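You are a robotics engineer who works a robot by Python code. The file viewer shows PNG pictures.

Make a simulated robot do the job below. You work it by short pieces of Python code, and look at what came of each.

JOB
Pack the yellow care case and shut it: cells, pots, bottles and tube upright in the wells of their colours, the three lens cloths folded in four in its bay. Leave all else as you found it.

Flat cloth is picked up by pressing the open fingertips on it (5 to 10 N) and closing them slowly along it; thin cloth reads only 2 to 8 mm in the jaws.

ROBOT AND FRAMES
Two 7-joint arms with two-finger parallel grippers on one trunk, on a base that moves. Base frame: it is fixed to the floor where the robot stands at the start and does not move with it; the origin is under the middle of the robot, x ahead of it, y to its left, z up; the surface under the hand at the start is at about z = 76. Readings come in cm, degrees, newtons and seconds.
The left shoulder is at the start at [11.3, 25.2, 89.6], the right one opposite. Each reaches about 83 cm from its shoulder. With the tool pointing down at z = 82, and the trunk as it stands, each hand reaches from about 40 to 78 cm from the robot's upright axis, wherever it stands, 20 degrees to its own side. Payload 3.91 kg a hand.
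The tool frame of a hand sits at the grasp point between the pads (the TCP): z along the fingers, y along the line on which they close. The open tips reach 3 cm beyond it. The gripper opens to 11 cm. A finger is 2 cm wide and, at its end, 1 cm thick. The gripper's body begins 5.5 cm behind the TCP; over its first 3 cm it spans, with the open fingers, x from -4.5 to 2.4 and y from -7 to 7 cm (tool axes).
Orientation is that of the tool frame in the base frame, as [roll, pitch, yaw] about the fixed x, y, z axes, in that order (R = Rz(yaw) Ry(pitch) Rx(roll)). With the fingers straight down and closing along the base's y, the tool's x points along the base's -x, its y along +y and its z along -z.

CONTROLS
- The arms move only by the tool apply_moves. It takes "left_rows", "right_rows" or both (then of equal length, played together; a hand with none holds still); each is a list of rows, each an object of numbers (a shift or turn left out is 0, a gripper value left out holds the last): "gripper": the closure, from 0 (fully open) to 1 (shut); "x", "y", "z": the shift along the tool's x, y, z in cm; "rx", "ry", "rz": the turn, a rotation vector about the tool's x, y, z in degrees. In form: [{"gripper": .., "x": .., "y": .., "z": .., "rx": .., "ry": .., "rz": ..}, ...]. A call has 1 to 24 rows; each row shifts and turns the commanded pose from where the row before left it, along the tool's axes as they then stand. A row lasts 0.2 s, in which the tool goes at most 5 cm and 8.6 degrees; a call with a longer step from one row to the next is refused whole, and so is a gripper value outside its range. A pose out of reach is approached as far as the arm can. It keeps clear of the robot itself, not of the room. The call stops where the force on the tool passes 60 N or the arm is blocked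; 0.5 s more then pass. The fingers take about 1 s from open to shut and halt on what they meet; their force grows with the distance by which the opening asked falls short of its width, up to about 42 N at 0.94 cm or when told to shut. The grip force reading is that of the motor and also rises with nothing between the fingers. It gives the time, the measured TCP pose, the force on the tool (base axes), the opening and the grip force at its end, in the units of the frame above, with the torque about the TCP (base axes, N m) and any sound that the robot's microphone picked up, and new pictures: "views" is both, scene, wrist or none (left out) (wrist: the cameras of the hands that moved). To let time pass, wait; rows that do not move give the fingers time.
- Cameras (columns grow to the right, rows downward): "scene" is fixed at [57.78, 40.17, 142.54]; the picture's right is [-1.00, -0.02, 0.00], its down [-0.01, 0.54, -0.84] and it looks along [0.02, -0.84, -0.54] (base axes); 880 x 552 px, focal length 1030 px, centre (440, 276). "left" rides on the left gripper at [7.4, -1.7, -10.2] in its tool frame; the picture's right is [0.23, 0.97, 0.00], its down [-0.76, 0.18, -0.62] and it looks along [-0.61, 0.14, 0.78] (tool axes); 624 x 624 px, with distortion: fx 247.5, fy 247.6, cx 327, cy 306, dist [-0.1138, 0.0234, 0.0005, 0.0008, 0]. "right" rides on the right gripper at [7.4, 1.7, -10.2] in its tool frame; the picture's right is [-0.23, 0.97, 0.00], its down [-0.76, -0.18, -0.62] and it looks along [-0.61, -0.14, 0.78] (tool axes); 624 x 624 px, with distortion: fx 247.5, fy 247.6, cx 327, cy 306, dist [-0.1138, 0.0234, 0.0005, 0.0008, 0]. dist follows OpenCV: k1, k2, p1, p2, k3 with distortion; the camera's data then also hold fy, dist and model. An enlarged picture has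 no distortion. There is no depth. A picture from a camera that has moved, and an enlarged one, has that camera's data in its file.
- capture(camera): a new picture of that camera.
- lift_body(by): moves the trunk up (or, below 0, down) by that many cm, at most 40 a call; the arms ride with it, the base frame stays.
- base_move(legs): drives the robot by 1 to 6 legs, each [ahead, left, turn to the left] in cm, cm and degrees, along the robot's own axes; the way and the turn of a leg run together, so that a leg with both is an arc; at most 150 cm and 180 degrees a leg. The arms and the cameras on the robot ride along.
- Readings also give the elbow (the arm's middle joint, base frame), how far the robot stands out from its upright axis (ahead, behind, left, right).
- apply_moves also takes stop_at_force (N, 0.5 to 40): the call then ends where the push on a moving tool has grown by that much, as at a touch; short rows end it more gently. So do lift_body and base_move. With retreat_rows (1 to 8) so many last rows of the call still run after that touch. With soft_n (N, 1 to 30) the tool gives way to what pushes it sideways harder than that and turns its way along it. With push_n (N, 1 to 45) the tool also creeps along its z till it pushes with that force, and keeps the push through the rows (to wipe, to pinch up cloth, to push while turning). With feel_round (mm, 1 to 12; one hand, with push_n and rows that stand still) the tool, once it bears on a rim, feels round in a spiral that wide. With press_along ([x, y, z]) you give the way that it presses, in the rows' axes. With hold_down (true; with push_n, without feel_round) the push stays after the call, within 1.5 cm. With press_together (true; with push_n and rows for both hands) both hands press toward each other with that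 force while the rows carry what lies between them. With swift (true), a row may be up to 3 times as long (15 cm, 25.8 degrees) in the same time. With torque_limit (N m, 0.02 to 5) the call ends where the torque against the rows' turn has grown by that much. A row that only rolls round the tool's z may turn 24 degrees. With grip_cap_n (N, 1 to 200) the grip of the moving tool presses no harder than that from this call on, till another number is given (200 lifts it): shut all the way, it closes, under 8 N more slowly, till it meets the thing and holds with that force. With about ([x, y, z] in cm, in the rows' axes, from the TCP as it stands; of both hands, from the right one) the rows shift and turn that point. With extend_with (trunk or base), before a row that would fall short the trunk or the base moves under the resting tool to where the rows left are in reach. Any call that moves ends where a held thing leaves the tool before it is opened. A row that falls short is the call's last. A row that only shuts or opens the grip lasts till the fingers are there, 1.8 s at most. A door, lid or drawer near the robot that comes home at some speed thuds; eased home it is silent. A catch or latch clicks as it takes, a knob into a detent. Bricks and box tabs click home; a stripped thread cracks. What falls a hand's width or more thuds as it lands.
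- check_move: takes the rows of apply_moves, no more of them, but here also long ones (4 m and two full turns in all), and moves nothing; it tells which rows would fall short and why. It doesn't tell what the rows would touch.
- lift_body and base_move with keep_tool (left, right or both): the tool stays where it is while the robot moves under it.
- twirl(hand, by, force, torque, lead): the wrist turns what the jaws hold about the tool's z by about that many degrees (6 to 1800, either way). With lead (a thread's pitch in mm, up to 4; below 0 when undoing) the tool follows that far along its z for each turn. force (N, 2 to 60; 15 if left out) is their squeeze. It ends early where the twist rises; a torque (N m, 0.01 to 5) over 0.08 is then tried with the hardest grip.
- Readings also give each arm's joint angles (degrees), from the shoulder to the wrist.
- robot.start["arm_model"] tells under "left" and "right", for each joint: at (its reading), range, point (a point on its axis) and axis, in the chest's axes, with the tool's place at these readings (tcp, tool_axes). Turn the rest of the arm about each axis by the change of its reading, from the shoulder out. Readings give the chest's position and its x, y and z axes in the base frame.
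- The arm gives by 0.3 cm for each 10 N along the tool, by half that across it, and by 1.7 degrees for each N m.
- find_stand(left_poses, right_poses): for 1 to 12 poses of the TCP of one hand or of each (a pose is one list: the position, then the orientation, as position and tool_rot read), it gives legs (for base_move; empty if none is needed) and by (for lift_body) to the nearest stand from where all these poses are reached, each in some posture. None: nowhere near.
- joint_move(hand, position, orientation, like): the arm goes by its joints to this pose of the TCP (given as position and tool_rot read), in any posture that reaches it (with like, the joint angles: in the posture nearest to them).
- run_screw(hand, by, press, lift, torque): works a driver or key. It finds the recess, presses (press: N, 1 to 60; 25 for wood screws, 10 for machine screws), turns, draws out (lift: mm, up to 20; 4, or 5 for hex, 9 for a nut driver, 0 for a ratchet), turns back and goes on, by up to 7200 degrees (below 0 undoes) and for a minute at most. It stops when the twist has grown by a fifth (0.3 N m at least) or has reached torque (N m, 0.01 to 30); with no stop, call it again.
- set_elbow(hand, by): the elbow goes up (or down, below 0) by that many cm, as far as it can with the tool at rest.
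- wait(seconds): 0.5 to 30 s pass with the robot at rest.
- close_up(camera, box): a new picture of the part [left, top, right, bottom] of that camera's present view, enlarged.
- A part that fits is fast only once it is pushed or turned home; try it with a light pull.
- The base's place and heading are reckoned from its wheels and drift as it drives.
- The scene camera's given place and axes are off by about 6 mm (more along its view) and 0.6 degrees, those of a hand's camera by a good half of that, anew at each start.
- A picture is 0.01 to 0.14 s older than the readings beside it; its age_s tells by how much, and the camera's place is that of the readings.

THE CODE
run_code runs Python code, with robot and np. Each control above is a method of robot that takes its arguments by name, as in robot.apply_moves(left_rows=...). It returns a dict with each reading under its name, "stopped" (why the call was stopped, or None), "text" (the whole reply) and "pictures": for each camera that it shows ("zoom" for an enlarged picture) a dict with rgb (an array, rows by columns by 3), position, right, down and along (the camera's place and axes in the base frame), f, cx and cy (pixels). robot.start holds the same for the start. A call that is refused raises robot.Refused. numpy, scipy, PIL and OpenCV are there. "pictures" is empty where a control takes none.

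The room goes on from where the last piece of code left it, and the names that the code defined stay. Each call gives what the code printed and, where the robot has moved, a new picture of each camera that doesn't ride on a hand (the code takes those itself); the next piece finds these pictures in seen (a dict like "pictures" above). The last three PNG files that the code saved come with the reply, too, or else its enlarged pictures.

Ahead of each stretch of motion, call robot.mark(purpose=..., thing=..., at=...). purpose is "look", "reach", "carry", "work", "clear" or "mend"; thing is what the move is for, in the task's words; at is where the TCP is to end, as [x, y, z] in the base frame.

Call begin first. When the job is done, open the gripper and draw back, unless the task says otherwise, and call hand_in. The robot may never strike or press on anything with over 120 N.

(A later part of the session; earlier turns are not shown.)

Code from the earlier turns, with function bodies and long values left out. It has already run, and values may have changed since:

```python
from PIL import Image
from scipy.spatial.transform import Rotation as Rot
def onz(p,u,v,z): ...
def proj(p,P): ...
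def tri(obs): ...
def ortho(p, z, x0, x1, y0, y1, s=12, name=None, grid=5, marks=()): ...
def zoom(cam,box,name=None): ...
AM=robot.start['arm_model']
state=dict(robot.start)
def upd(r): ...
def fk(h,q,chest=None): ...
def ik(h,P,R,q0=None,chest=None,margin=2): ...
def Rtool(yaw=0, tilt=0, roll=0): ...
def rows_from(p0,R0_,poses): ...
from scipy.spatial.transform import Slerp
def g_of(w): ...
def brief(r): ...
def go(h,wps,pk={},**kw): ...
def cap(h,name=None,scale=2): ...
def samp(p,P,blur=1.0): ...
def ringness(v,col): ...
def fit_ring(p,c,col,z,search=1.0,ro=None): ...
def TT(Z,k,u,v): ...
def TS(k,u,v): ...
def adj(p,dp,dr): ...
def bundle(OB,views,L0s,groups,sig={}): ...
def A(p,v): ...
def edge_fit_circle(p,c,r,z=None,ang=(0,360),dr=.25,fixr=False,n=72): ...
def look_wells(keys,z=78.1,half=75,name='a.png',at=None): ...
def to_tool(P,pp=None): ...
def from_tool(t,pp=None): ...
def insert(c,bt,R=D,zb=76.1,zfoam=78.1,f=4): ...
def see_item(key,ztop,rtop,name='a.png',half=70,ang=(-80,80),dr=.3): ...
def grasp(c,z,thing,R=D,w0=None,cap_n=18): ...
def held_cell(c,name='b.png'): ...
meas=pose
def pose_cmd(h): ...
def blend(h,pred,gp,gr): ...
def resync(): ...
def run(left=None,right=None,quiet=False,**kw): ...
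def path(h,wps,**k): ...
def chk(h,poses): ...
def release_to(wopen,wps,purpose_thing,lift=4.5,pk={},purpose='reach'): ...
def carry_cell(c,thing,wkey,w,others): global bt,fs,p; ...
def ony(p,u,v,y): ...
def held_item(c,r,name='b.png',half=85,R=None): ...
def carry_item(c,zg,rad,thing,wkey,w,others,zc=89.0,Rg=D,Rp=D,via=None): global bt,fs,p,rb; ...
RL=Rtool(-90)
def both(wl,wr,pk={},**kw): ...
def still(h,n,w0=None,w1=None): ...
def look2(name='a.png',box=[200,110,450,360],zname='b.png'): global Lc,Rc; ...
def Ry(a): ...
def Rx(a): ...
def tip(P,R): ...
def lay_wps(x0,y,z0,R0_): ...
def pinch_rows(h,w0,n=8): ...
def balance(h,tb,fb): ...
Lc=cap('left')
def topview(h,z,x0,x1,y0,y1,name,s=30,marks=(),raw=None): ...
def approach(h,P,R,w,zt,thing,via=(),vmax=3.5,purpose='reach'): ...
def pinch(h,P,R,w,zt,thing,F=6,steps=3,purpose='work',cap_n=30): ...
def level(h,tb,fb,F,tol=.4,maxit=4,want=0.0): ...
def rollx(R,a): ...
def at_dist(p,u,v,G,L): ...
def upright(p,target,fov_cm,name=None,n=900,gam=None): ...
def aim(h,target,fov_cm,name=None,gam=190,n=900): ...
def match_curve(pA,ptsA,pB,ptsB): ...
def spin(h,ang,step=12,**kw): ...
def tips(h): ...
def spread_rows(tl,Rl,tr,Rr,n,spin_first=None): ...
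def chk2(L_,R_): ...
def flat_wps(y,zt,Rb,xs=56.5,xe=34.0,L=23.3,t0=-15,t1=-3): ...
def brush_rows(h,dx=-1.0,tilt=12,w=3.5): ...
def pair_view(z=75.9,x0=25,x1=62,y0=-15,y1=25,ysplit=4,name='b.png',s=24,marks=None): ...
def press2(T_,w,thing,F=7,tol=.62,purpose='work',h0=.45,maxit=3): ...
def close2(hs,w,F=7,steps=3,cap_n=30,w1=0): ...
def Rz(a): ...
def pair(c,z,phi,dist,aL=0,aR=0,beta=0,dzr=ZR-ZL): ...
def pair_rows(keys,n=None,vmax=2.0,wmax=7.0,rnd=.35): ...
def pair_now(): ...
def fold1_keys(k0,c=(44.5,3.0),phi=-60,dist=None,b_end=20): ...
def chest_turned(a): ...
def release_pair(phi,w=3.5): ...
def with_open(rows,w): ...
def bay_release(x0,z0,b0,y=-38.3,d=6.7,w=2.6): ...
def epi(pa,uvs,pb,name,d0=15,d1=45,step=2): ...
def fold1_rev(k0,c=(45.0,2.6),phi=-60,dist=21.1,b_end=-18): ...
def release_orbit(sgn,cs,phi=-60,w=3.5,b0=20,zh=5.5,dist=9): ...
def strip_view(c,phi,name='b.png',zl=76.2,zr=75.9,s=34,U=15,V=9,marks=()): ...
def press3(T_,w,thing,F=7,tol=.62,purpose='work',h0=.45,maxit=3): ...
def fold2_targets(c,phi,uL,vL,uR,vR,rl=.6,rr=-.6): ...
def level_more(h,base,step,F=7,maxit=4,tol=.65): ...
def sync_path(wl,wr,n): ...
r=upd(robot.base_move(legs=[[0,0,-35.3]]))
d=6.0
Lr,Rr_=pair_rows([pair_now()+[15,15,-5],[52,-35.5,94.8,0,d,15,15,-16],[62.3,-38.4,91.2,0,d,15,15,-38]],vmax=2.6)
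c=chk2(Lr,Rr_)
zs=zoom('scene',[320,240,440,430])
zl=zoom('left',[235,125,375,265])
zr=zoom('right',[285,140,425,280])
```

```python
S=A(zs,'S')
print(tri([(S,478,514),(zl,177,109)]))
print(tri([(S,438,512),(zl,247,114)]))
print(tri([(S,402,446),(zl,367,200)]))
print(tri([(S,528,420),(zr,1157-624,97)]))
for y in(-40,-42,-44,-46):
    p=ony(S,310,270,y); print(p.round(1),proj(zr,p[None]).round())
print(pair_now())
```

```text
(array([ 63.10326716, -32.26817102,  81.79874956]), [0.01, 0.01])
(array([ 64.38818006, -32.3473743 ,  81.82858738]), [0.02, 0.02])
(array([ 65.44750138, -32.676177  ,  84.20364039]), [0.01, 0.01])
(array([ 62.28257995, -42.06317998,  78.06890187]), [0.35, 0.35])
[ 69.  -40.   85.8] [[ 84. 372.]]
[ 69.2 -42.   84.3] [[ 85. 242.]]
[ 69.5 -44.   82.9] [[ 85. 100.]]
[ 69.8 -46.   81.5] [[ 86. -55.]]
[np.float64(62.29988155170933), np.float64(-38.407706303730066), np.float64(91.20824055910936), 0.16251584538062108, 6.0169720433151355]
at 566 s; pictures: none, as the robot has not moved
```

```python
robot.mark(purpose="carry",thing="teal lens cloth",at=[52.8,-38.4,82.5])
y=-38.4
Lr,Rr_=pair_rows([pair_now()+[15,15,-38],[62.9,y,88.8,0,d,15,15,-47],[62.5,y,86.3,0,d,15,15,-50],[59.4,y,83.6,0,d,15,15,-46],[54.6,y,80.4,0,d,15,15,-38]],vmax=1.3,wmax=5)
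c=chk2(Lr,Rr_); print(c[:300])
if c.startswith('every'):
    run(left=Lr,right=Rr_)
    z=zoom('scene',[330,300,580,490],'c.png'); look2('a.png',[150,60,500,410],'b.png')
```

```text
every row is in reach
t=568.9 stopped=None
l p=[52.82, -34.66, 82.74] rot=[141.0, 11.9, 80.8] F=[-1.6, -1.0, 0.7] w=0.33 gf=22.1 q=[119, -6, -98, 72, 47, -76, 15]
r p=[52.8, -42.17, 82.4] rot=[-141.2, 11.7, -80.7] F=[0.7, -0.7, -0.5] w=0.3 gf=20.1 q=[106, 42, -78, 89, 80, -50, -75]
left joints allow a turn about the tool's z of: [160.0, -190.0]
right joints allow a turn about the tool's z of: [250.0, -90.0]
at 569 s; pictures: scene, c.png, a.png, b.png
```

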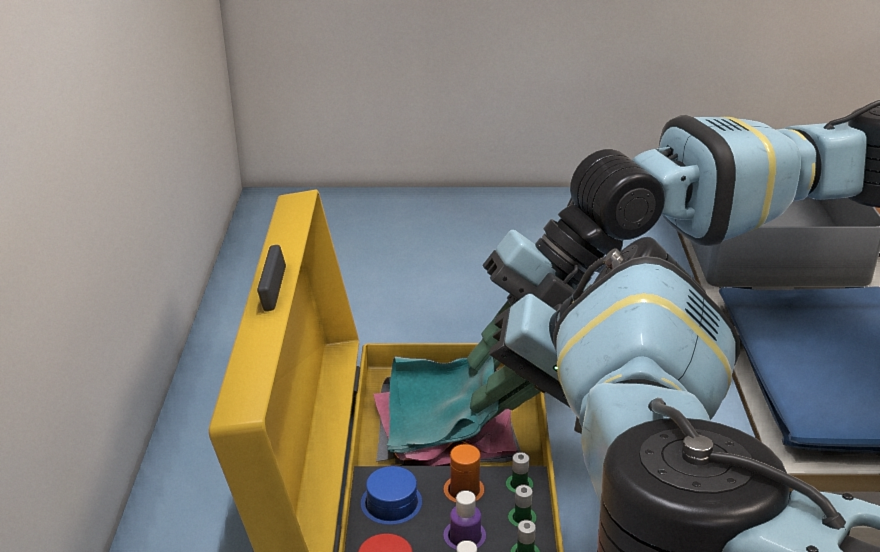

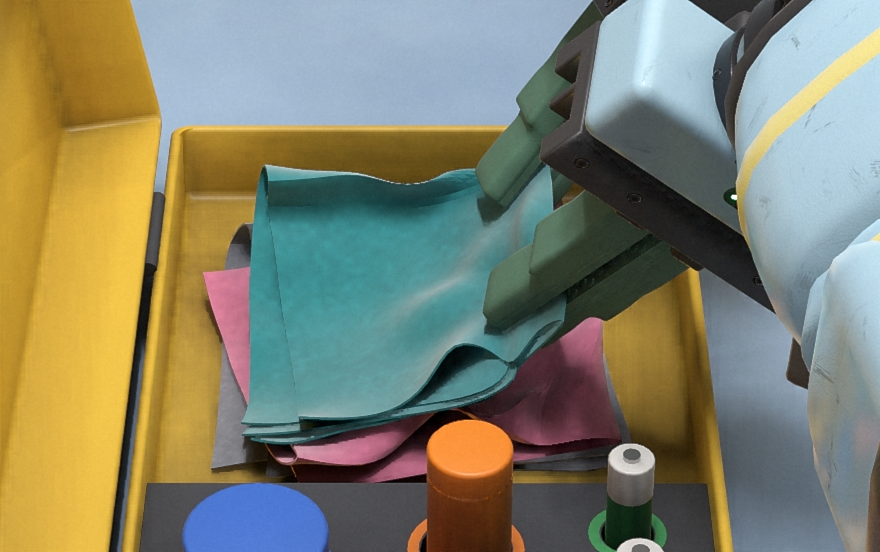

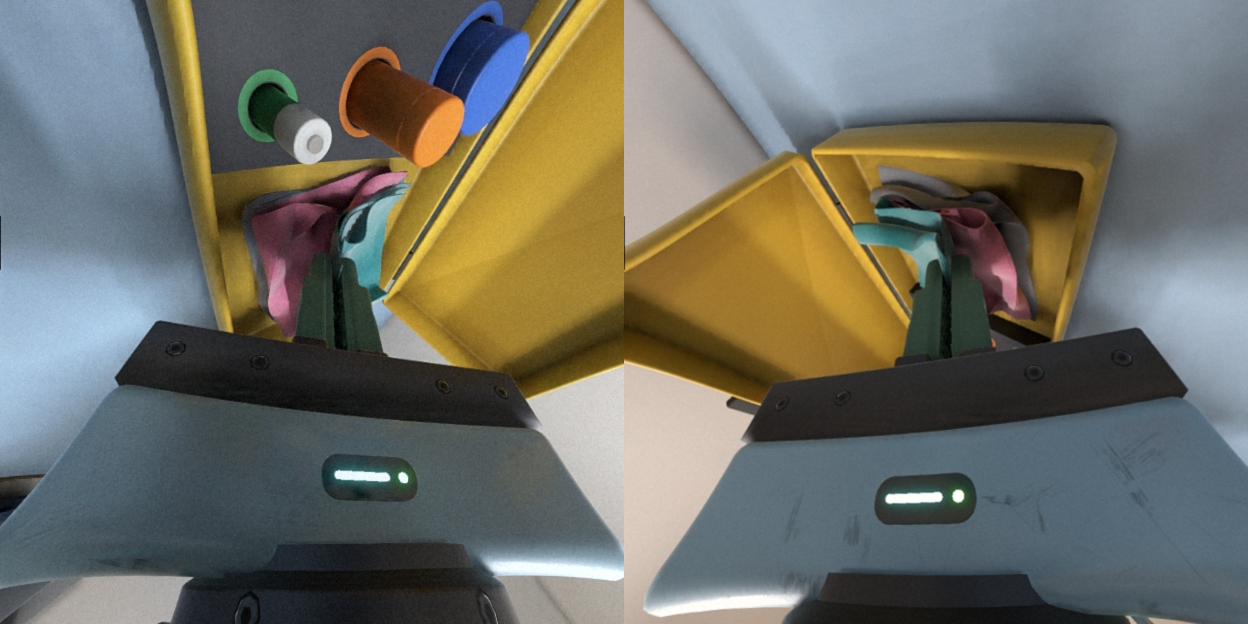

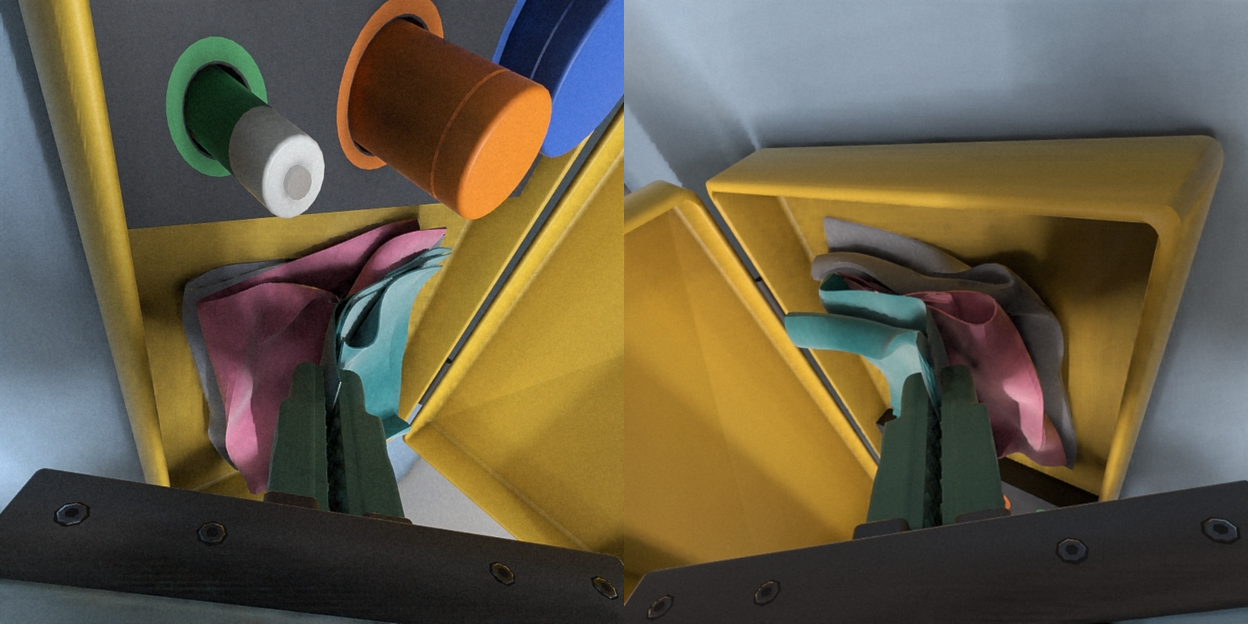

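```python
robot.mark(purpose="clear",thing="teal lens cloth",at=[49,-38.4,92.3])
Lr,Rr_=bay_release(54.6,80.3,-38,y=y,d=d,w=2.8)
c=chk2(Lr,Rr_); print(c[:300])
if c.startswith('every'):
    run(left=Lr,right=Rr_)
    zs=zoom('scene',[330,310,580,490],'c.png'); zl,zr=look2('a.png',[220,60,500,340],'b.png')
```

```text
every row is in reach
t=571.2 stopped=None
l p=[49.13, -34.58, 92.16] rot=[158.4, 14.0, 84.6] F=[-1.3, -1.5, 1.0] w=2.83 gf=0.0 q=[124, -5, -83, 71, 66, -86, 7]
r p=[49.09, -42.17, 91.84] rot=[-158.3, 14.1, -84.4] F=[1.0, -0.2, -0.6] w=2.81 gf=0.1 q=[120, 41, -77, 88, 94, -76, -72]
left joints allow a turn about the tool's z of: [180.0, -180.0]
right joints allow a turn about the tool's z of: [240.0, -100.0]
at 571 s; pictures: scene, c.png, a.png, b.png
```

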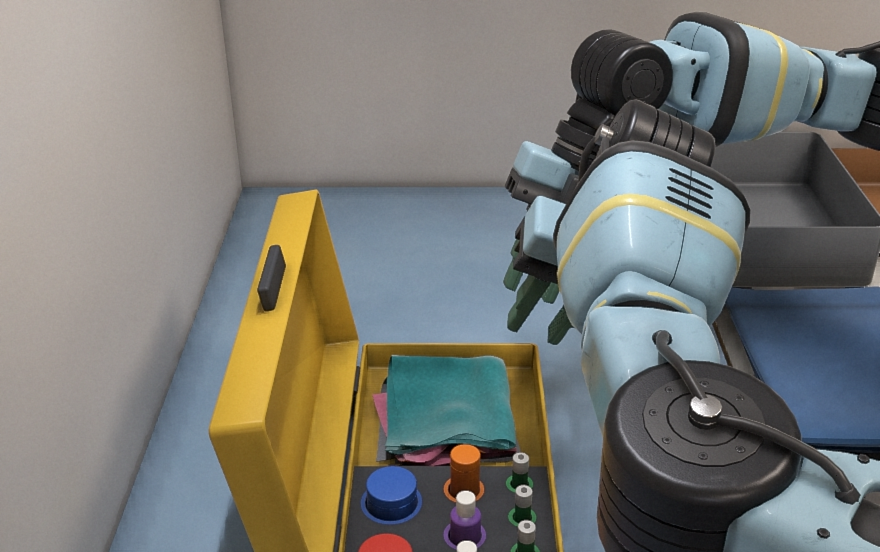

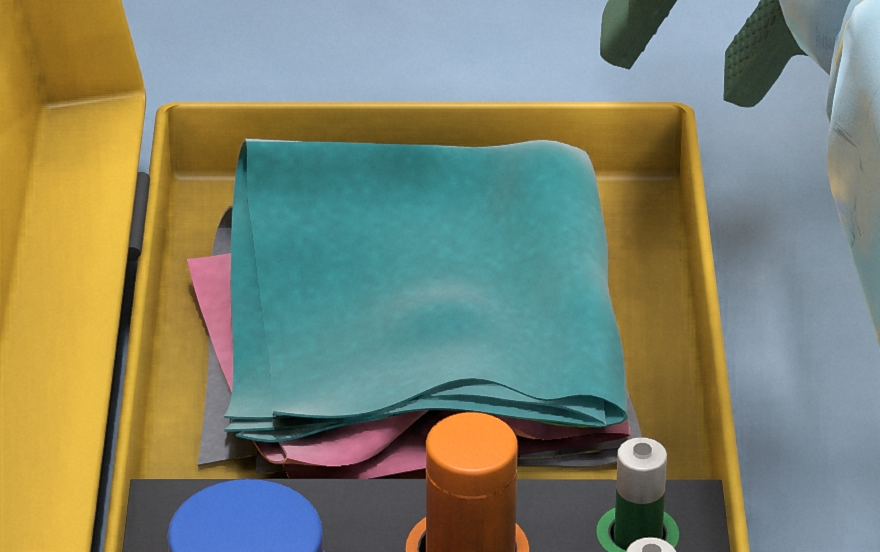

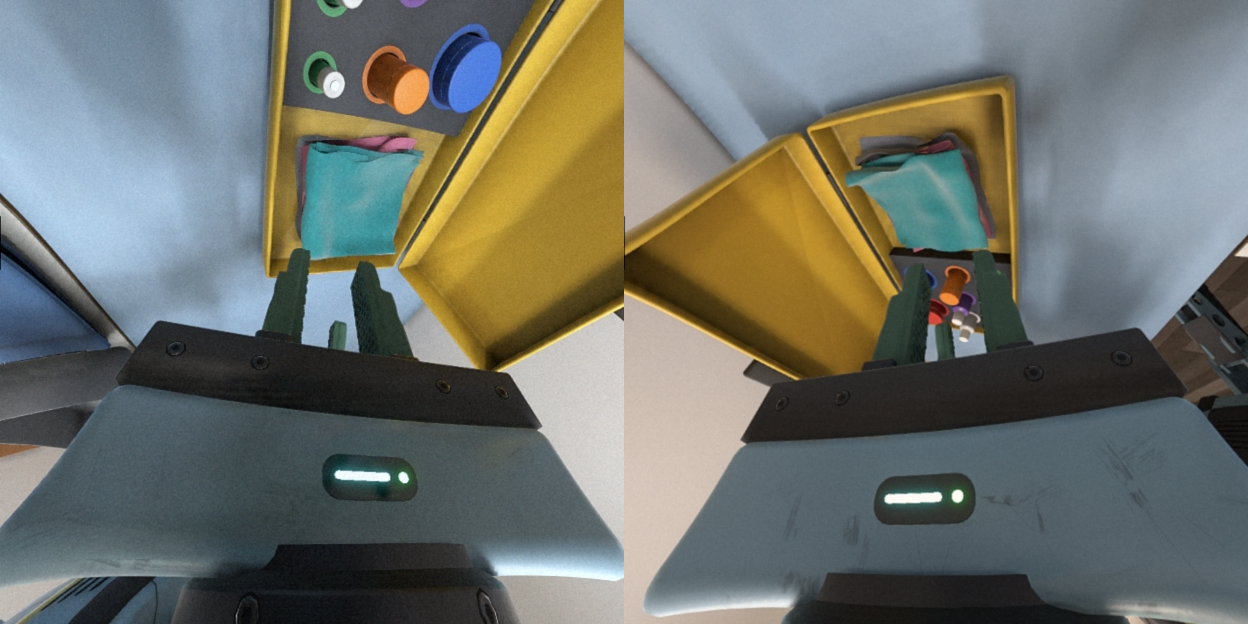

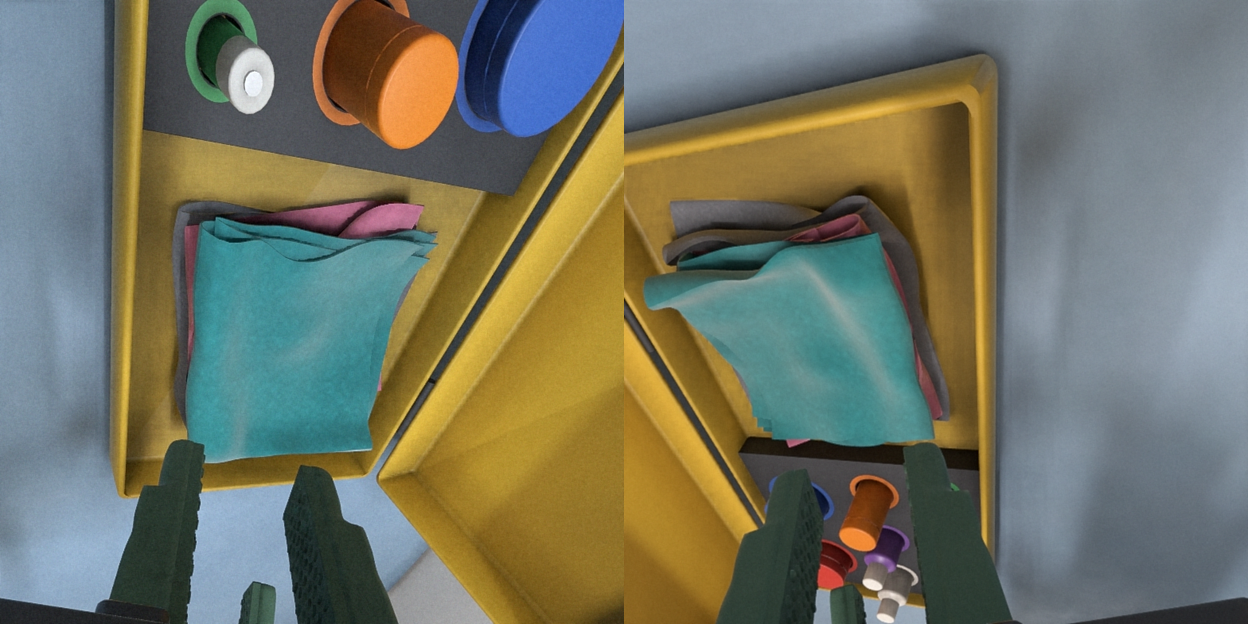

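```python
S=A(zs,'S')
print('far right',tri([(S,246,141),(zl,371,448),(zr,25,285)]))
print('near right',tri([(S,575,146),(zr,878-624,235)]))
print('near left',tri([(S,626,418),(zl,203,222)]))
print('arch',tri([(S,470,380),(zl,302,259)]))
print('far left',tri([(S,227,417),(zl,438,245)]))
sc=cap('scene'); S0=A(sc,'S')
z1=zoom('scene',[190,170,400,460],'a.png')
z2=zoom('scene',[440,330,640,552],'b.png')
print(np.round(S0['position'],2))
```

```text
far right (array([ 63.79689702, -43.46827666,  80.14493953]), [0.27, 0.4, 0.54])
near right (array([ 52.39452329, -44.43640219,  79.38596859]), [0.51, 0.51])
near left (array([ 51.67673611, -32.68992001,  77.93237959]), [0.04, 0.04])
arch (array([ 56.36115208, -33.53921594,  78.52197868]), [0.2, 0.2])
far left (array([ 63.84368736, -32.59839743,  77.77019122]), [0.21, 0.21])
[ 57.72  41.06 142.81]
at 571 s; pictures: a.png, b.png
```

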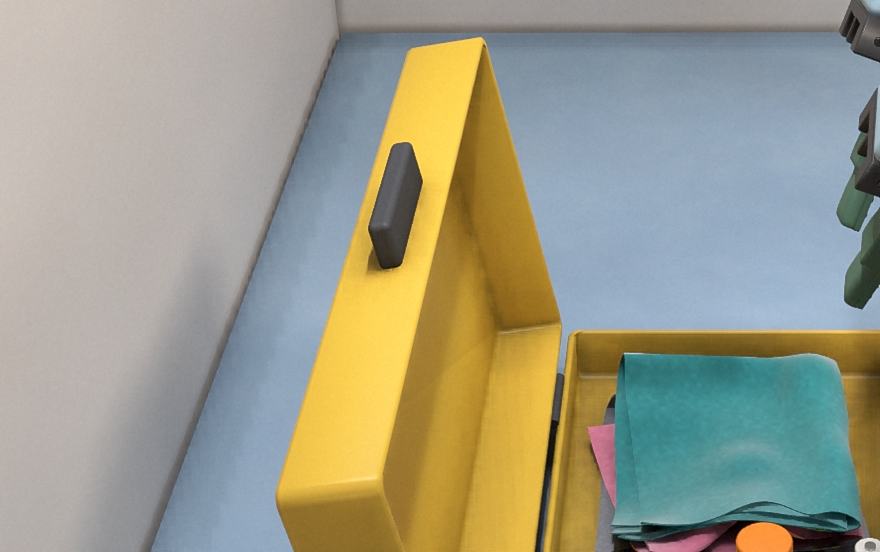

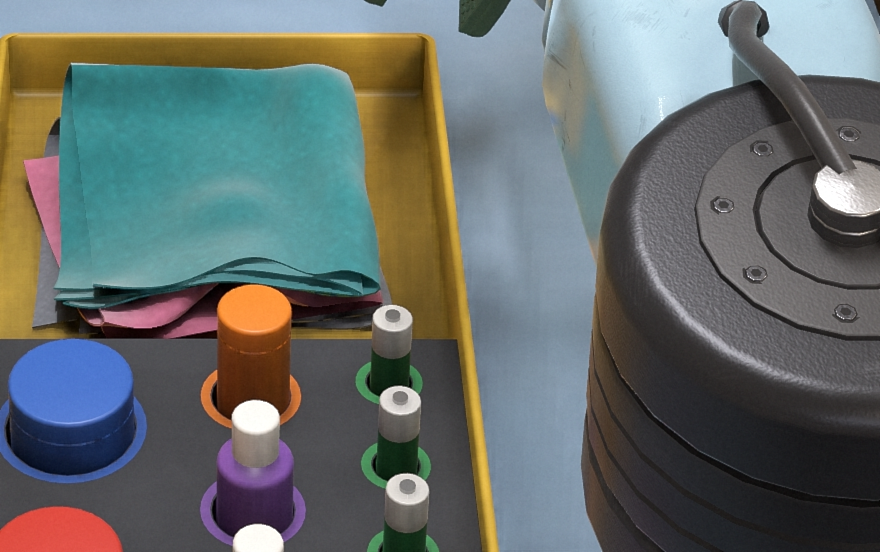

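```python
zt=zoom('scene',[235,230,315,320]); Image.fromarray(zt['rgb']).save('a.png')
zr1=zoom('right',[90,330,190,430]); zr2=zoom('right',[150,100,310,310]); zl2=zoom('left',[380,130,540,290])
Image.fromarray(np.hstack([zr1['rgb'],zr2['rgb']])).save('b.png')
zh=zoom('scene',[330,335,400,420])
Image.fromarray(np.hstack([zl2['rgb'][:552],zh['rgb']])).save('c.png')
```

```text
at 571 s; pictures: a.png, b.png, c.png
```

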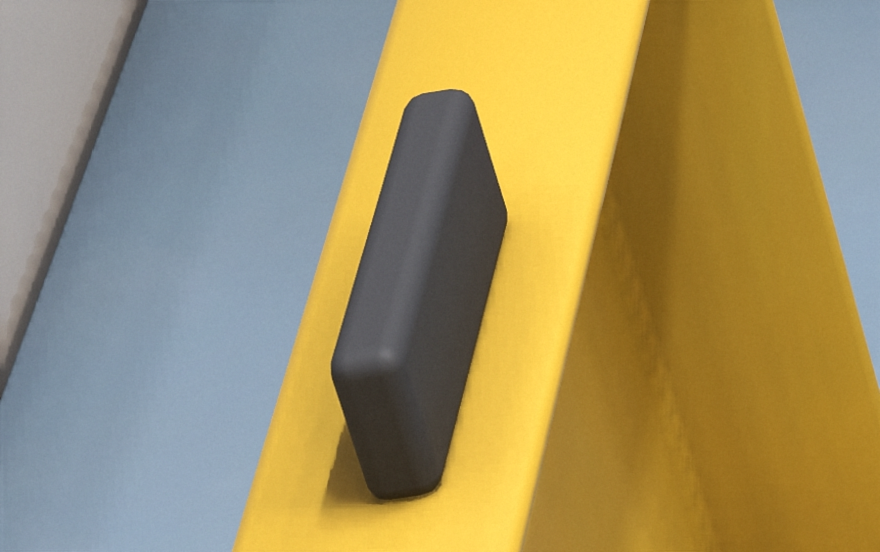

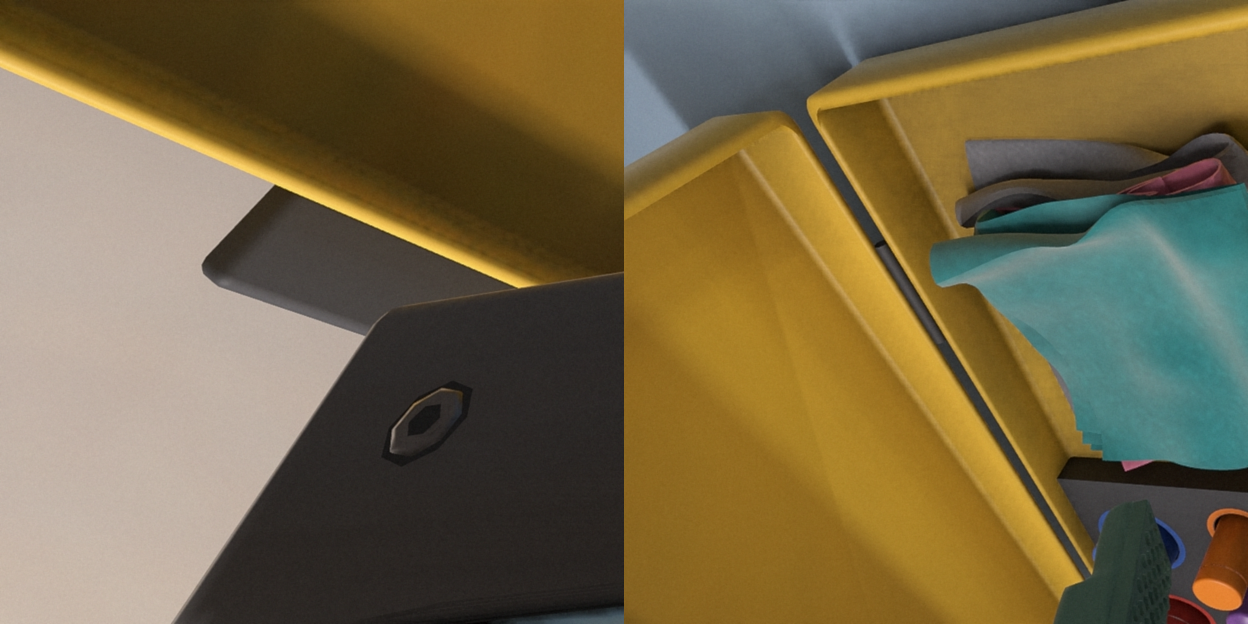

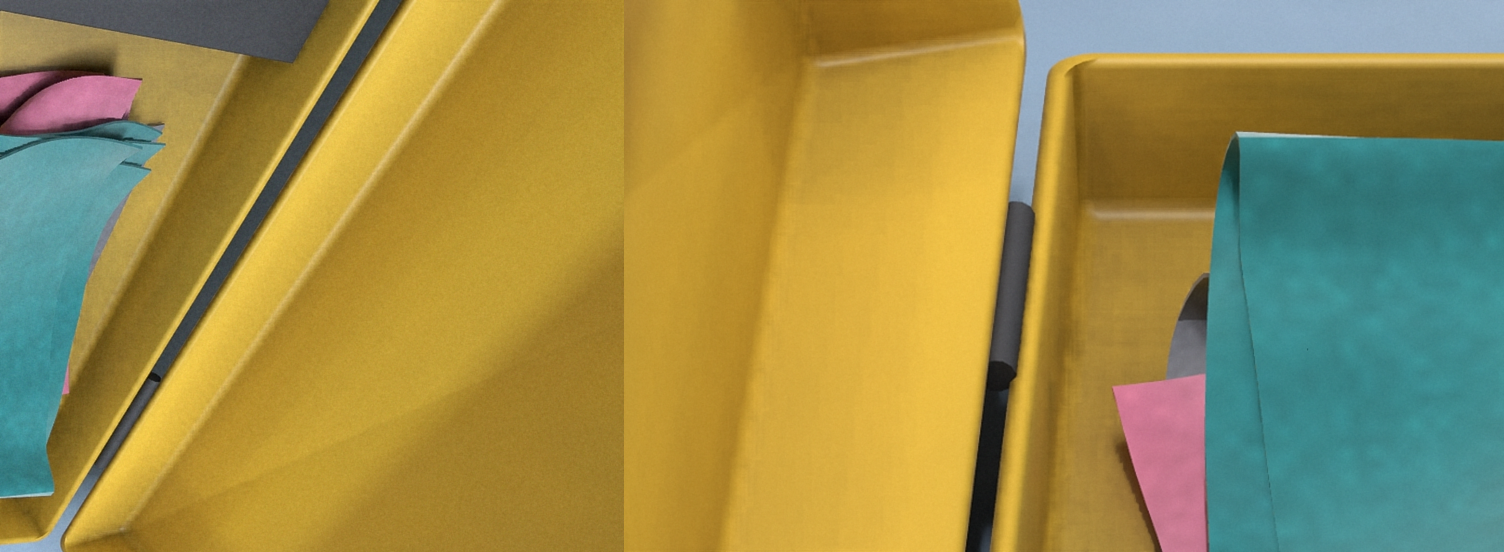

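```python
St=A(zt,'S'); Sh=A(zh,'S'); S1=A(z1,'S')
print('hinge near end',tri([(Sh,1000-624,376),(zl2,153,378)]), tri([(Sh,1000-624,376),(zl2,153,378),(zr2,940-624,343)]))
print('hinge far end',tri([(Sh,1020-624,215),(zr2,880-624,244)]))
print('tab far top front corner',tri([(St,466,95),(zr1,210,275)]))
for nm,uv,y_ in(('near top front',(392,362),-27),('near top back',(333,368),-27),('near bottom front',(440,487),-27),('near bottom back',(372,497),-27),('far top front',(468,95),-33),('far top back',(408,100),-33),('far bot front',(507,222),-33)):
    print(nm,ony(St,*uv,y_).round(2))
print('lid near rim top',ony(S1,382,483,-12.6).round(2),'back',ony(S1,277,497,-12.6).round(2),'far rim',ony(S1,485,39,-47.4).round(2),ony(S1,409,49,-47.4).round(2))
print('lid far corner', tri([(S1,485,39),(Lc,489,369)]))
```

```text
hinge near end (array([ 67.30839958, -39.44604782,  78.81627801]), [0.05, 0.05]) (array([ 67.19888858, -39.38851876,  78.77264856]), [0.17, 0.06, 0.23])
hinge far end (array([ 67.19946737, -43.53488164,  78.67065243]), [0.22, 0.22])
tab far top front corner (array([ 72.29924429, -33.88015363,  98.91172302]), [0.12, 0.12])
near top front [ 72.28 -27.    99.1 ]
near top back [ 73.04 -27.    99.  ]
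near bottom front [ 71.83 -27.    97.17]
near bottom back [ 72.73 -27.    97.01]
far top front [ 72.12 -33.    99.56]
far top back [ 72.95 -33.    99.48]
far bot front [ 71.76 -33.    97.54]
lid near rim top [ 70.38 -12.6   97.52] back [ 74.2  -12.6   96.85] far rim [ 70.62 -47.4   97.3 ] [ 74.53 -47.4   96.72]
lid far corner (array([ 70.75366031, -46.72962546,  97.00088762]), [0.6, 0.6])
at 571 s; pictures: none, as the robot has not moved
```

```python
HG=np.array([67.2,78.8]); YT=-30.1
def lidpt(a,u,n,hg=None):
    hg=HG if hg is None else hg
    a=np.radians(a); U=np.array([-np.cos(a),np.sin(a)]); N=np.array([np.sin(a),np.cos(a)])
    p=hg+u*U+n*N; return np.array([p[0],YT,p[1]])
def lidpose(a,t,u=20.4,n=1.8,back=0,dep=.6):
    R=Rtool(0,t,0); return lidpt(a,u,n)-(3-dep+back)*R[:,2],R
print(lidpose(100,30)[0],lidpose(0,55)[0])
pre=lidpose(100,30,back=5)
Rp=path('right',[([56,-35,103],Rot.from_matrix(np.array([pose_cmd('right')[1],pre[1]])).mean().as_matrix(),7),pre+(9.6,)])
print(len(Rp),chk('right',Rp)[:400])
seq=[Rp[4],Rp[8],Rp[-1],lidpose(100,30)]+[lidpose(a,30+25*(100-a)/100) for a in(80,60,40,20,0)]
print(chk('right',[s[:2] for s in seq]))
print({k:np.round(v,1).tolist() for k,v in state.items() if 'elbow' in k})
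```

```text
[ 71.31507678 -30.1        100.65597241] [ 44.83403509 -30.1         81.97658345]
14 right hand would fall short: row 14 (row 14: the arm would meet the robot's body; short by 0.6 cm and 2.0 degrees; no clear posture reaches the last pose from here; it does with the base 10.0 cm ahead and 0.0 to the left and the trunk moved by -15.0; with extend_with the robot looks for a place from which the rows are in reach)
right hand would fall short: row 3, 4, 5, 6, 7, 8, 9 (row 3: the arm is stretched; short by 1.0 cm and 3.0 degrees; another posture of the arm reaches the last pose; with extend_with the robot looks for a place from which the rows are in reach)
{'left_elbow': [45.2, 0.9, 105.5], 'right_elbow': [13.2, -55.3, 103.6]}
at 571 s; pictures: scene
```

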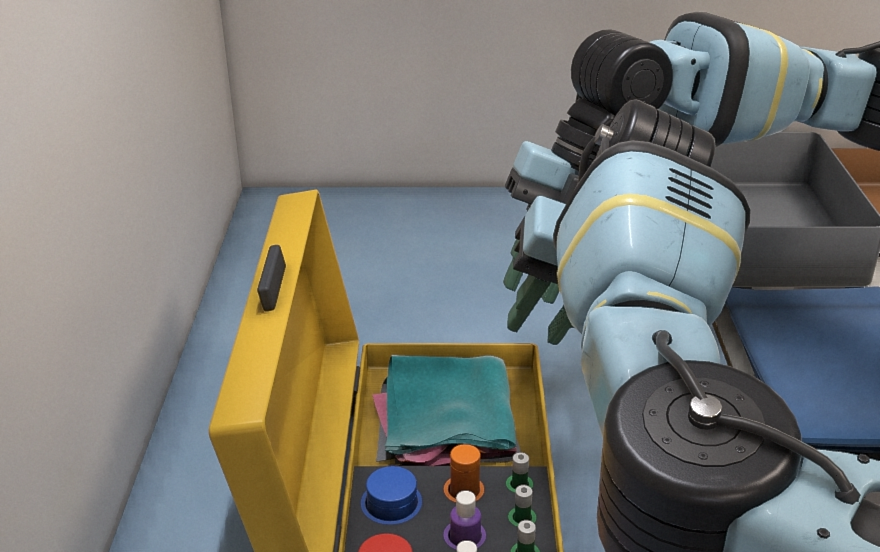

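```python
print(np.array(AM['right']['range']).round().tolist())
for da in(0,12,24):
  ch=chest_turned(da)
  for t in(25,30,35,40,45,50):
    out=[]
    q=None
    for P,R in [lidpose(100,t,back=4),lidpose(100,t),lidpose(50,(t+55)/2),lidpose(0,55)]:
        q,e=ik('right',P,R,q,ch); pts=fk('right',q,ch)[2]
        out.append('%s e%.1f el%s'%(np.round(q).astype(int).tolist(),e,np.round(pts[3]).astype(int).tolist()))
    print(da,t,' | '.join([out[1],out[3]]))
```

```text
[[-66.0, 170.0], [-23.0, 147.0], [-147.0, 147.0], [2.0, 144.0], [-164.0, 164.0], [-115.0, 115.0], [-172.0, 172.0]]
0 25 [133, -16, -64, 11, 68, -73, 2] e2.8 el[30, -28, 111] | [119, -11, -144, 4, 162, -77, -23] e24.6 el[29, -32, 100]
0 30 [133, -16, -71, 11, 74, -69, 2] e1.5 el[30, -28, 111] | [119, -11, -144, 4, 162, -77, -23] e24.6 el[29, -32, 100]
0 35 [133, -15, -80, 11, 83, -66, 2] e0.2 el[30, -28, 111] | [119, -11, -144, 4, 162, -77, -23] e24.6 el[29, -32, 100]
0 40 [130, -4, -78, 35, 73, -63, 16] e0.0 el[29, -35, 109] | [96, 42, -83, 126, 18, -65, 68] e0.0 el[10, -54, 93]
0 45 [126, 1, -73, 46, 64, -61, 22] e0.0 el[28, -38, 107] | [94, 42, -80, 126, 18, -66, 66] e0.0 el[10, -54, 92]
0 50 [122, 4, -70, 54, 56, -59, 27] e0.0 el[28, -39, 105] | [91, 42, -77, 126, 18, -66, 64] e0.0 el[10, -54, 91]
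12 25 [133, 9, -82, 37, 82, -79, 16] e0.0 el[34, -35, 111] | [97, 59, -87, 136, 13, -67, 78] e0.0 el[14, -57, 96]
12 30 [131, 14, -80, 49, 76, -76, 22] e0.0 el[33, -39, 110] | [96, 59, -86, 136, 13, -67, 78] e0.0 el[14, -57, 96]
12 35 [128, 18, -76, 57, 70, -74, 27] e0.0 el[32, -41, 108] | [94, 59, -83, 136, 13, -68, 76] e0.0 el[13, -56, 95]
12 40 [124, 21, -72, 64, 63, -72, 30] e0.0 el[32, -42, 106] | [90, 59, -79, 136, 14, -68, 74] e0.0 el[13, -56, 94]
12 45 [120, 23, -68, 70, 56, -71, 33] e0.0 el[31, -43, 104] | [86, 59, -75, 136, 14, -69, 72] e0.0 el[13, -56, 93]
12 50 [118, 25, -68, 75, 52, -67, 36] e0.0 el[30, -44, 103] | [86, 59, -75, 136, 14, -69, 72] e0.0 el[13, -56, 93]
24 25 [131, 35, -78, 64, 77, -85, 28] e0.0 el[36, -42, 109] | [127, 75, -124, 142, 6, -63, 96] e1.7 el[19, -57, 104]
24 30 [128, 38, -75, 71, 72, -83, 31] e0.0 el[36, -43, 108] | [126, 75, -124, 142, 6, -63, 95] e1.7 el[19, -57, 103]
24 35 [124, 40, -71, 77, 66, -80, 34] e0.0 el[35, -45, 106] | [125, 75, -123, 142, 6, -63, 95] e1.7 el[19, -57, 103]
24 40 [120, 42, -67, 82, 61, -78, 36] e0.0 el[34, -46, 105] | [124, 75, -122, 142, 6, -63, 95] e1.7 el[18, -57, 103]
24 45 [118, 44, -66, 87, 57, -75, 39] e0.0 el[33, -47, 104] | [124, 75, -122, 142, 6, -63, 95] e1.7 el[18, -57, 103]
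24 50 [115, 46, -65, 91, 51, -71, 42] e0.0 el[33, -48, 102] | [124, 76, -121, 142, 6, -63, 94] e1.7 el[18, -57, 103]
at 571 s; pictures: none, as the robot has not moved
```

```python
S0=A(seen['scene'],'S')
for zt_ in(70,73,75.75):
    b=onz(S0,720,285,zt_); t=ony(S0,718,226,b[1]); print(zt_,b.round(1),t.round(1), onz(S0,672,160,t[2]).round(1), onz(S0,879,226,t[2]).round(1))
epi(S0,[(718,226),(720,285),(722,290)],Lc,'a.png',90,150,5)
q=None
for a in(100,80,60,40,20,0):
    t=42+10*(100-a)/100; P,R=lidpose(a,t); q,e=ik('right',P,R,q); pts=fk('right',q)[2]
    print(a,P.round(1),np.round(q).astype(int),round(e,2),[p.round().astype(int).tolist() for p in pts[3:]])
```

```text
70 [ 22.5 -73.6  70. ] [ 24.  -73.6  78.9] [ 26.4 -92.9  78.9] [  3.6 -73.7  78.9]
73 [ 24.  -68.9  73. ] [ 25.4 -68.9  81.5] [ 27.7 -87.4  81.5] [  5.9 -69.   81.5]
75.75 [ 25.3 -64.6  75.8] [ 26.7 -64.6  83.9] [ 28.9 -82.4  83.9] [  7.9 -64.7  83.9]
100 [ 70.9 -30.1 100.4] [129  -2 -79  40  73 -61  19] 0.0 [[29, -36, 109], [39, -36, 110], [58, -30, 114], [62, -30, 110]]
80 [ 63.8 -30.1 100.9] [129  15 -80  74  66 -66  38] 0.0 [[24, -45, 108], [34, -42, 110], [51, -30, 115], [54, -30, 111]]
60 [ 56.8 -30.1  99. ] [126  26 -81  97  60 -69  50] 0.0 [[20, -50, 107], [29, -45, 109], [43, -30, 112], [47, -30, 108]]
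40 [ 50.9 -30.1  94.9] [121  34 -82 113  51 -69  60] 0.0 [[17, -53, 104], [25, -47, 105], [37, -30, 108], [41, -30, 104]]
20 [ 46.8 -30.1  89. ] [113  40 -85 123  38 -68  67] 0.0 [[14, -55, 100], [21, -48, 100], [32, -30, 101], [36, -30, 98]]
0 [ 44.9 -30.1  82.1] [104  42 -90 125  23 -65  71] 0.0 [[12, -55, 96], [19, -48, 94], [30, -30, 94], [34, -30, 90]]
at 571 s; pictures: a.png
```

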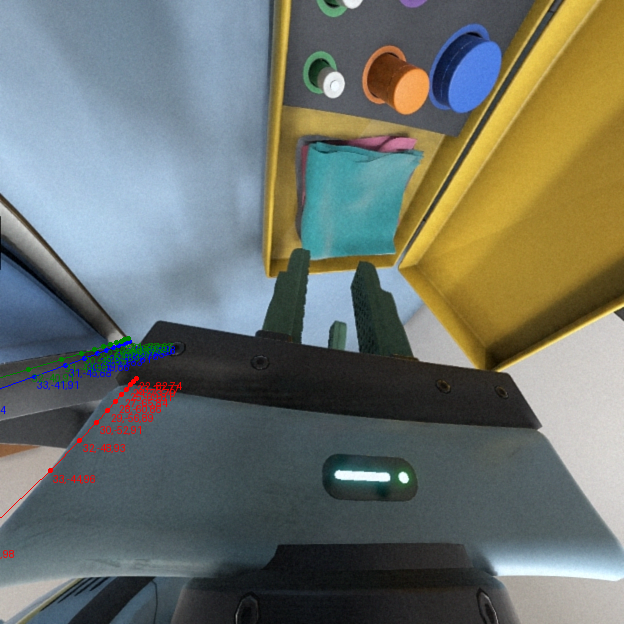

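```python
pre=lidpose(100,42,back=5)
R0r=pose_cmd('right')[1]; mid=Slerp([0,1],Rot.from_matrix(np.array([R0r,pre[1]])))
wr=[([51,-42,98],mid(.25).as_matrix(),4),([59,-34.5,104],mid(.7).as_matrix(),8),pre+(9.8,)]
Rl_end=Rz(-10)@Ry(-8)@Rx(-15)@RL
wl=[([45,-20,97],pose_cmd('left')[1],3),([39,-1,97],Rl_end,6)]
Rp=path('right',wr); n=len(Rp); Lp=path('left',wl,n=n-3,vmax=4.5)
print(n,max(np.linalg.norm(Lp[i+1][0]-Lp[i][0]) for i in range(len(Lp)-1)))
c=chk2(Lp,Rp); print(c[:400])
for i in range(n):
    l=Lp[min(i,len(Lp)-1)]; r_=Rp[i]
    print(i,l[0].round(1),r_[0].round(1),(r_[0]+3*r_[1][:,2]).round(1), round(float(np.linalg.norm((l[0]-8*l[1][:,2])-(r_[0]-8*r_[1][:,2]))),1))
```

```text
14 3.7724445373469893
every row is in reach
0 [ 48.6 -32.9  92.8] [ 49.4 -42.1  92.8] [ 50.5 -41.4  90.2] 13.5
1 [ 47.6 -29.4  93.9] [ 50.  -42.1  94.8] [ 51.2 -41.3  92.2] 17.0
2 [ 46.7 -26.   95. ] [ 50.6 -42.   96.8] [ 51.9 -41.2  94.2] 20.5
3 [ 45.7 -22.5  96.2] [ 51.6 -41.4  98.4] [ 53.  -40.7  95.8] 23.6
4 [ 44.7 -19.   96.9] [ 53.  -40.2  99.5] [ 54.5 -39.5  97. ] 26.2
5 [ 43.5 -15.4  97. ] [ 54.4 -38.8 100.5] [ 56.  -38.2  98.1] 28.9
6 [ 42.4 -11.8  97. ] [ 55.8 -37.5 101.6] [ 57.5 -36.9  99.2] 31.6
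7 [41.3 -8.2 97. ] [ 57.2 -36.2 102.7] [ 59.  -35.6 100.3] 34.3
8 [40.1 -4.6 97. ] [ 58.7 -34.8 103.6] [ 60.6 -34.4 101.3] 37.1
9 [39.3 -2.1 97. ] [ 60.7 -33.6 104. ] [ 62.6 -33.3 101.7] 39.0
10 [39. -1. 97.] [ 63.  -32.4 104. ] [ 64.9 -32.2 101.8] 39.8
11 [39. -1. 97.] [ 65.3 -31.3 104.1] [ 67.3 -31.2 101.8] 39.7
12 [39. -1. 97.] [ 66.9 -30.5 104.1] [ 68.9 -30.4 101.8] 39.7
13 [39. -1. 97.] [ 67.6 -30.1 104.1] [ 69.6 -30.1 101.8] 39.8
at 571 s; pictures: scene
```

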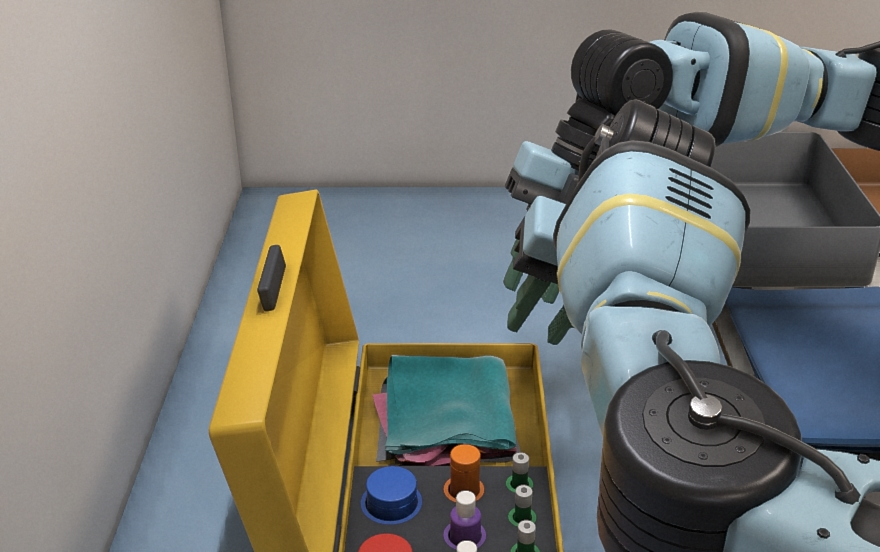

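```python
robot.mark(purpose="reach",thing="lid of the yellow care case",at=[float(v) for v in pre[0].round(1)])
run(left=Lp,right=Rp)
look2('a.png',None)
zr=zoom('right',[180,130,460,410],'b.png')
zt=zoom('scene',[220,150,400,330],'c.png')
```

```text
t=574.6 stopped=None
l p=[39.01, -1.0, 97.0] rot=[171.7, 14.8, 77.8] F=[-1.1, -1.6, 0.9] w=5.85 gf=0.1 q=[122, 49, -64, 141, 98, -94, 16]
r p=[67.53, -30.11, 104.11] rot=[-180.0, 42.2, -180.0] F=[0.9, -1.0, -0.3] w=9.71 gf=0.1 q=[132, 6, -79, 55, 72, -67, 27]
left joints allow a turn about the tool's z of: [190.0, -160.0]
right joints allow a turn about the tool's z of: [150.0, -200.0]
at 575 s; pictures: scene, a.png, b.png, c.png
```

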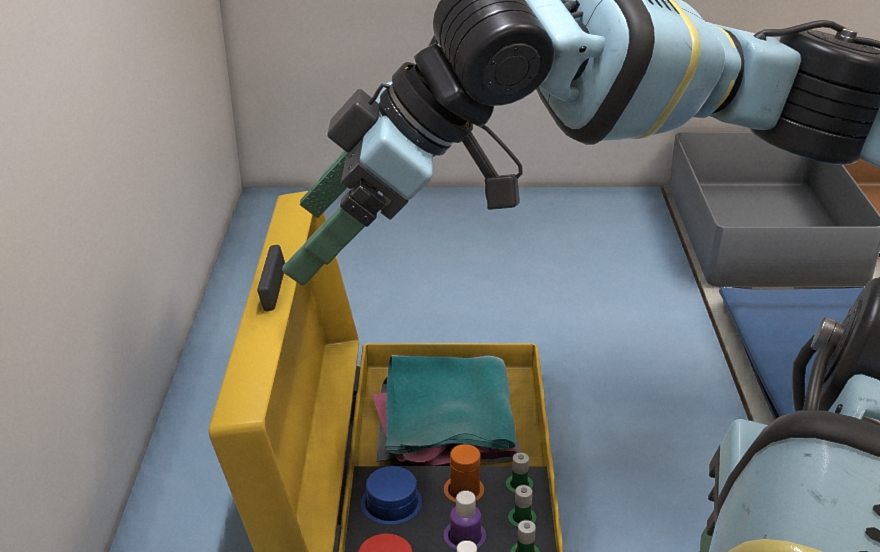

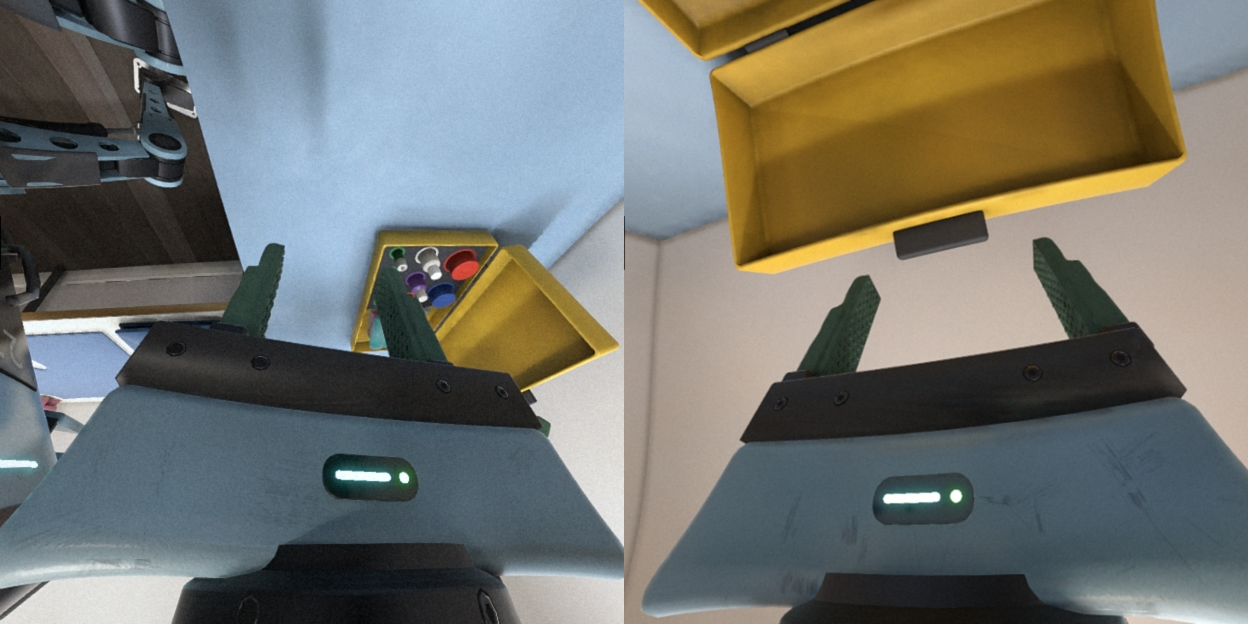

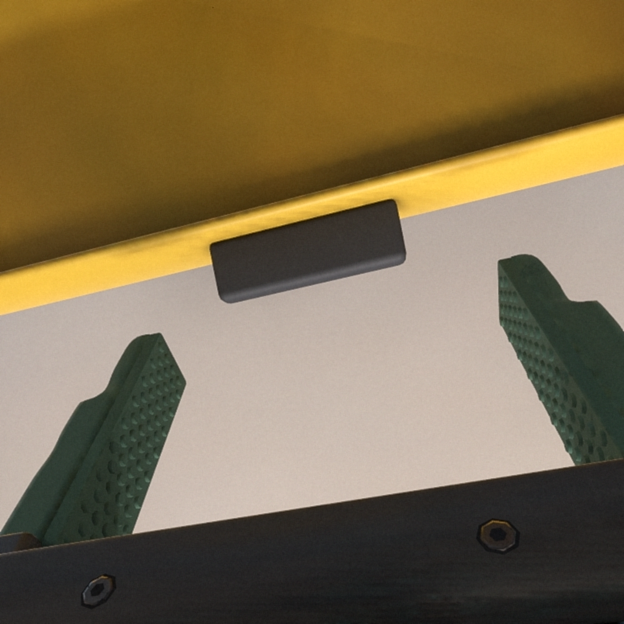

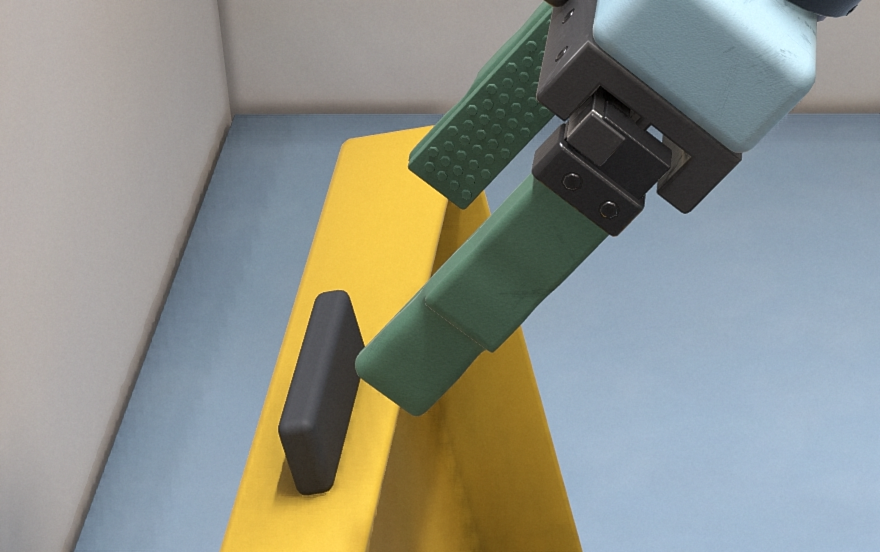

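```python
St=A(zt,'S'); P,R=meas('right'); w=state['right_gripper_width']
for nm,s_,r_,sx in(('tip cam-side',(465,209),(161,334),1),('tip far-side',(409,165),(186,383),-1)):
    X,e=tri([(St,)+s_,(zr,)+r_]); print(nm,X.round(2),e,'tool',(R.T@(X-P)).round(2),'model',(P+R@np.array([sx,-w/2,3])).round(2),proj(St,(P+R@np.array([sx,-w/2,3]))[None]).round(),proj(zr,(P+R@np.array([sx,-w/2,3]))[None]).round())
for nm,s_,r_ in(('near bot',(335,488),(396,199)),('near top',(304,428),(406,258)),('far top',(349,292),(221,299)),('far bot',(365,348),(210,243))):
    X,e=tri([(St,)+s_,(zr,)+r_]); print(nm,X.round(2),e)
zh2=zoom('right',[100,10,200,80],'a.png')
zl3=zoom('left',[360,210,620,400],'b.png')
```

```text
tip cam-side [ 69.06 -35.15 101.2 ] [0.19, 0.19] tool [ 0.82 -5.04  3.18] model [ 68.8  -34.97 101.22] [[473. 205.]] [[164. 325.]]
tip far-side [ 70.48 -35.16 102.52] [0.16, 0.16] tool [-1.12 -5.05  3.16] model [ 70.29 -34.97 102.56] [[415. 161.]] [[191. 377.]]
near bot [ 71.86 -27.3   97.09] [0.09, 0.09]
near top [ 72.5  -27.29  99.01] [0.14, 0.14]
far top [ 72.33 -34.25  99.07] [0.19, 0.19]
far bot [ 72.05 -34.37  97.04] [0.06, 0.06]
at 575 s; pictures: a.png, b.png
```

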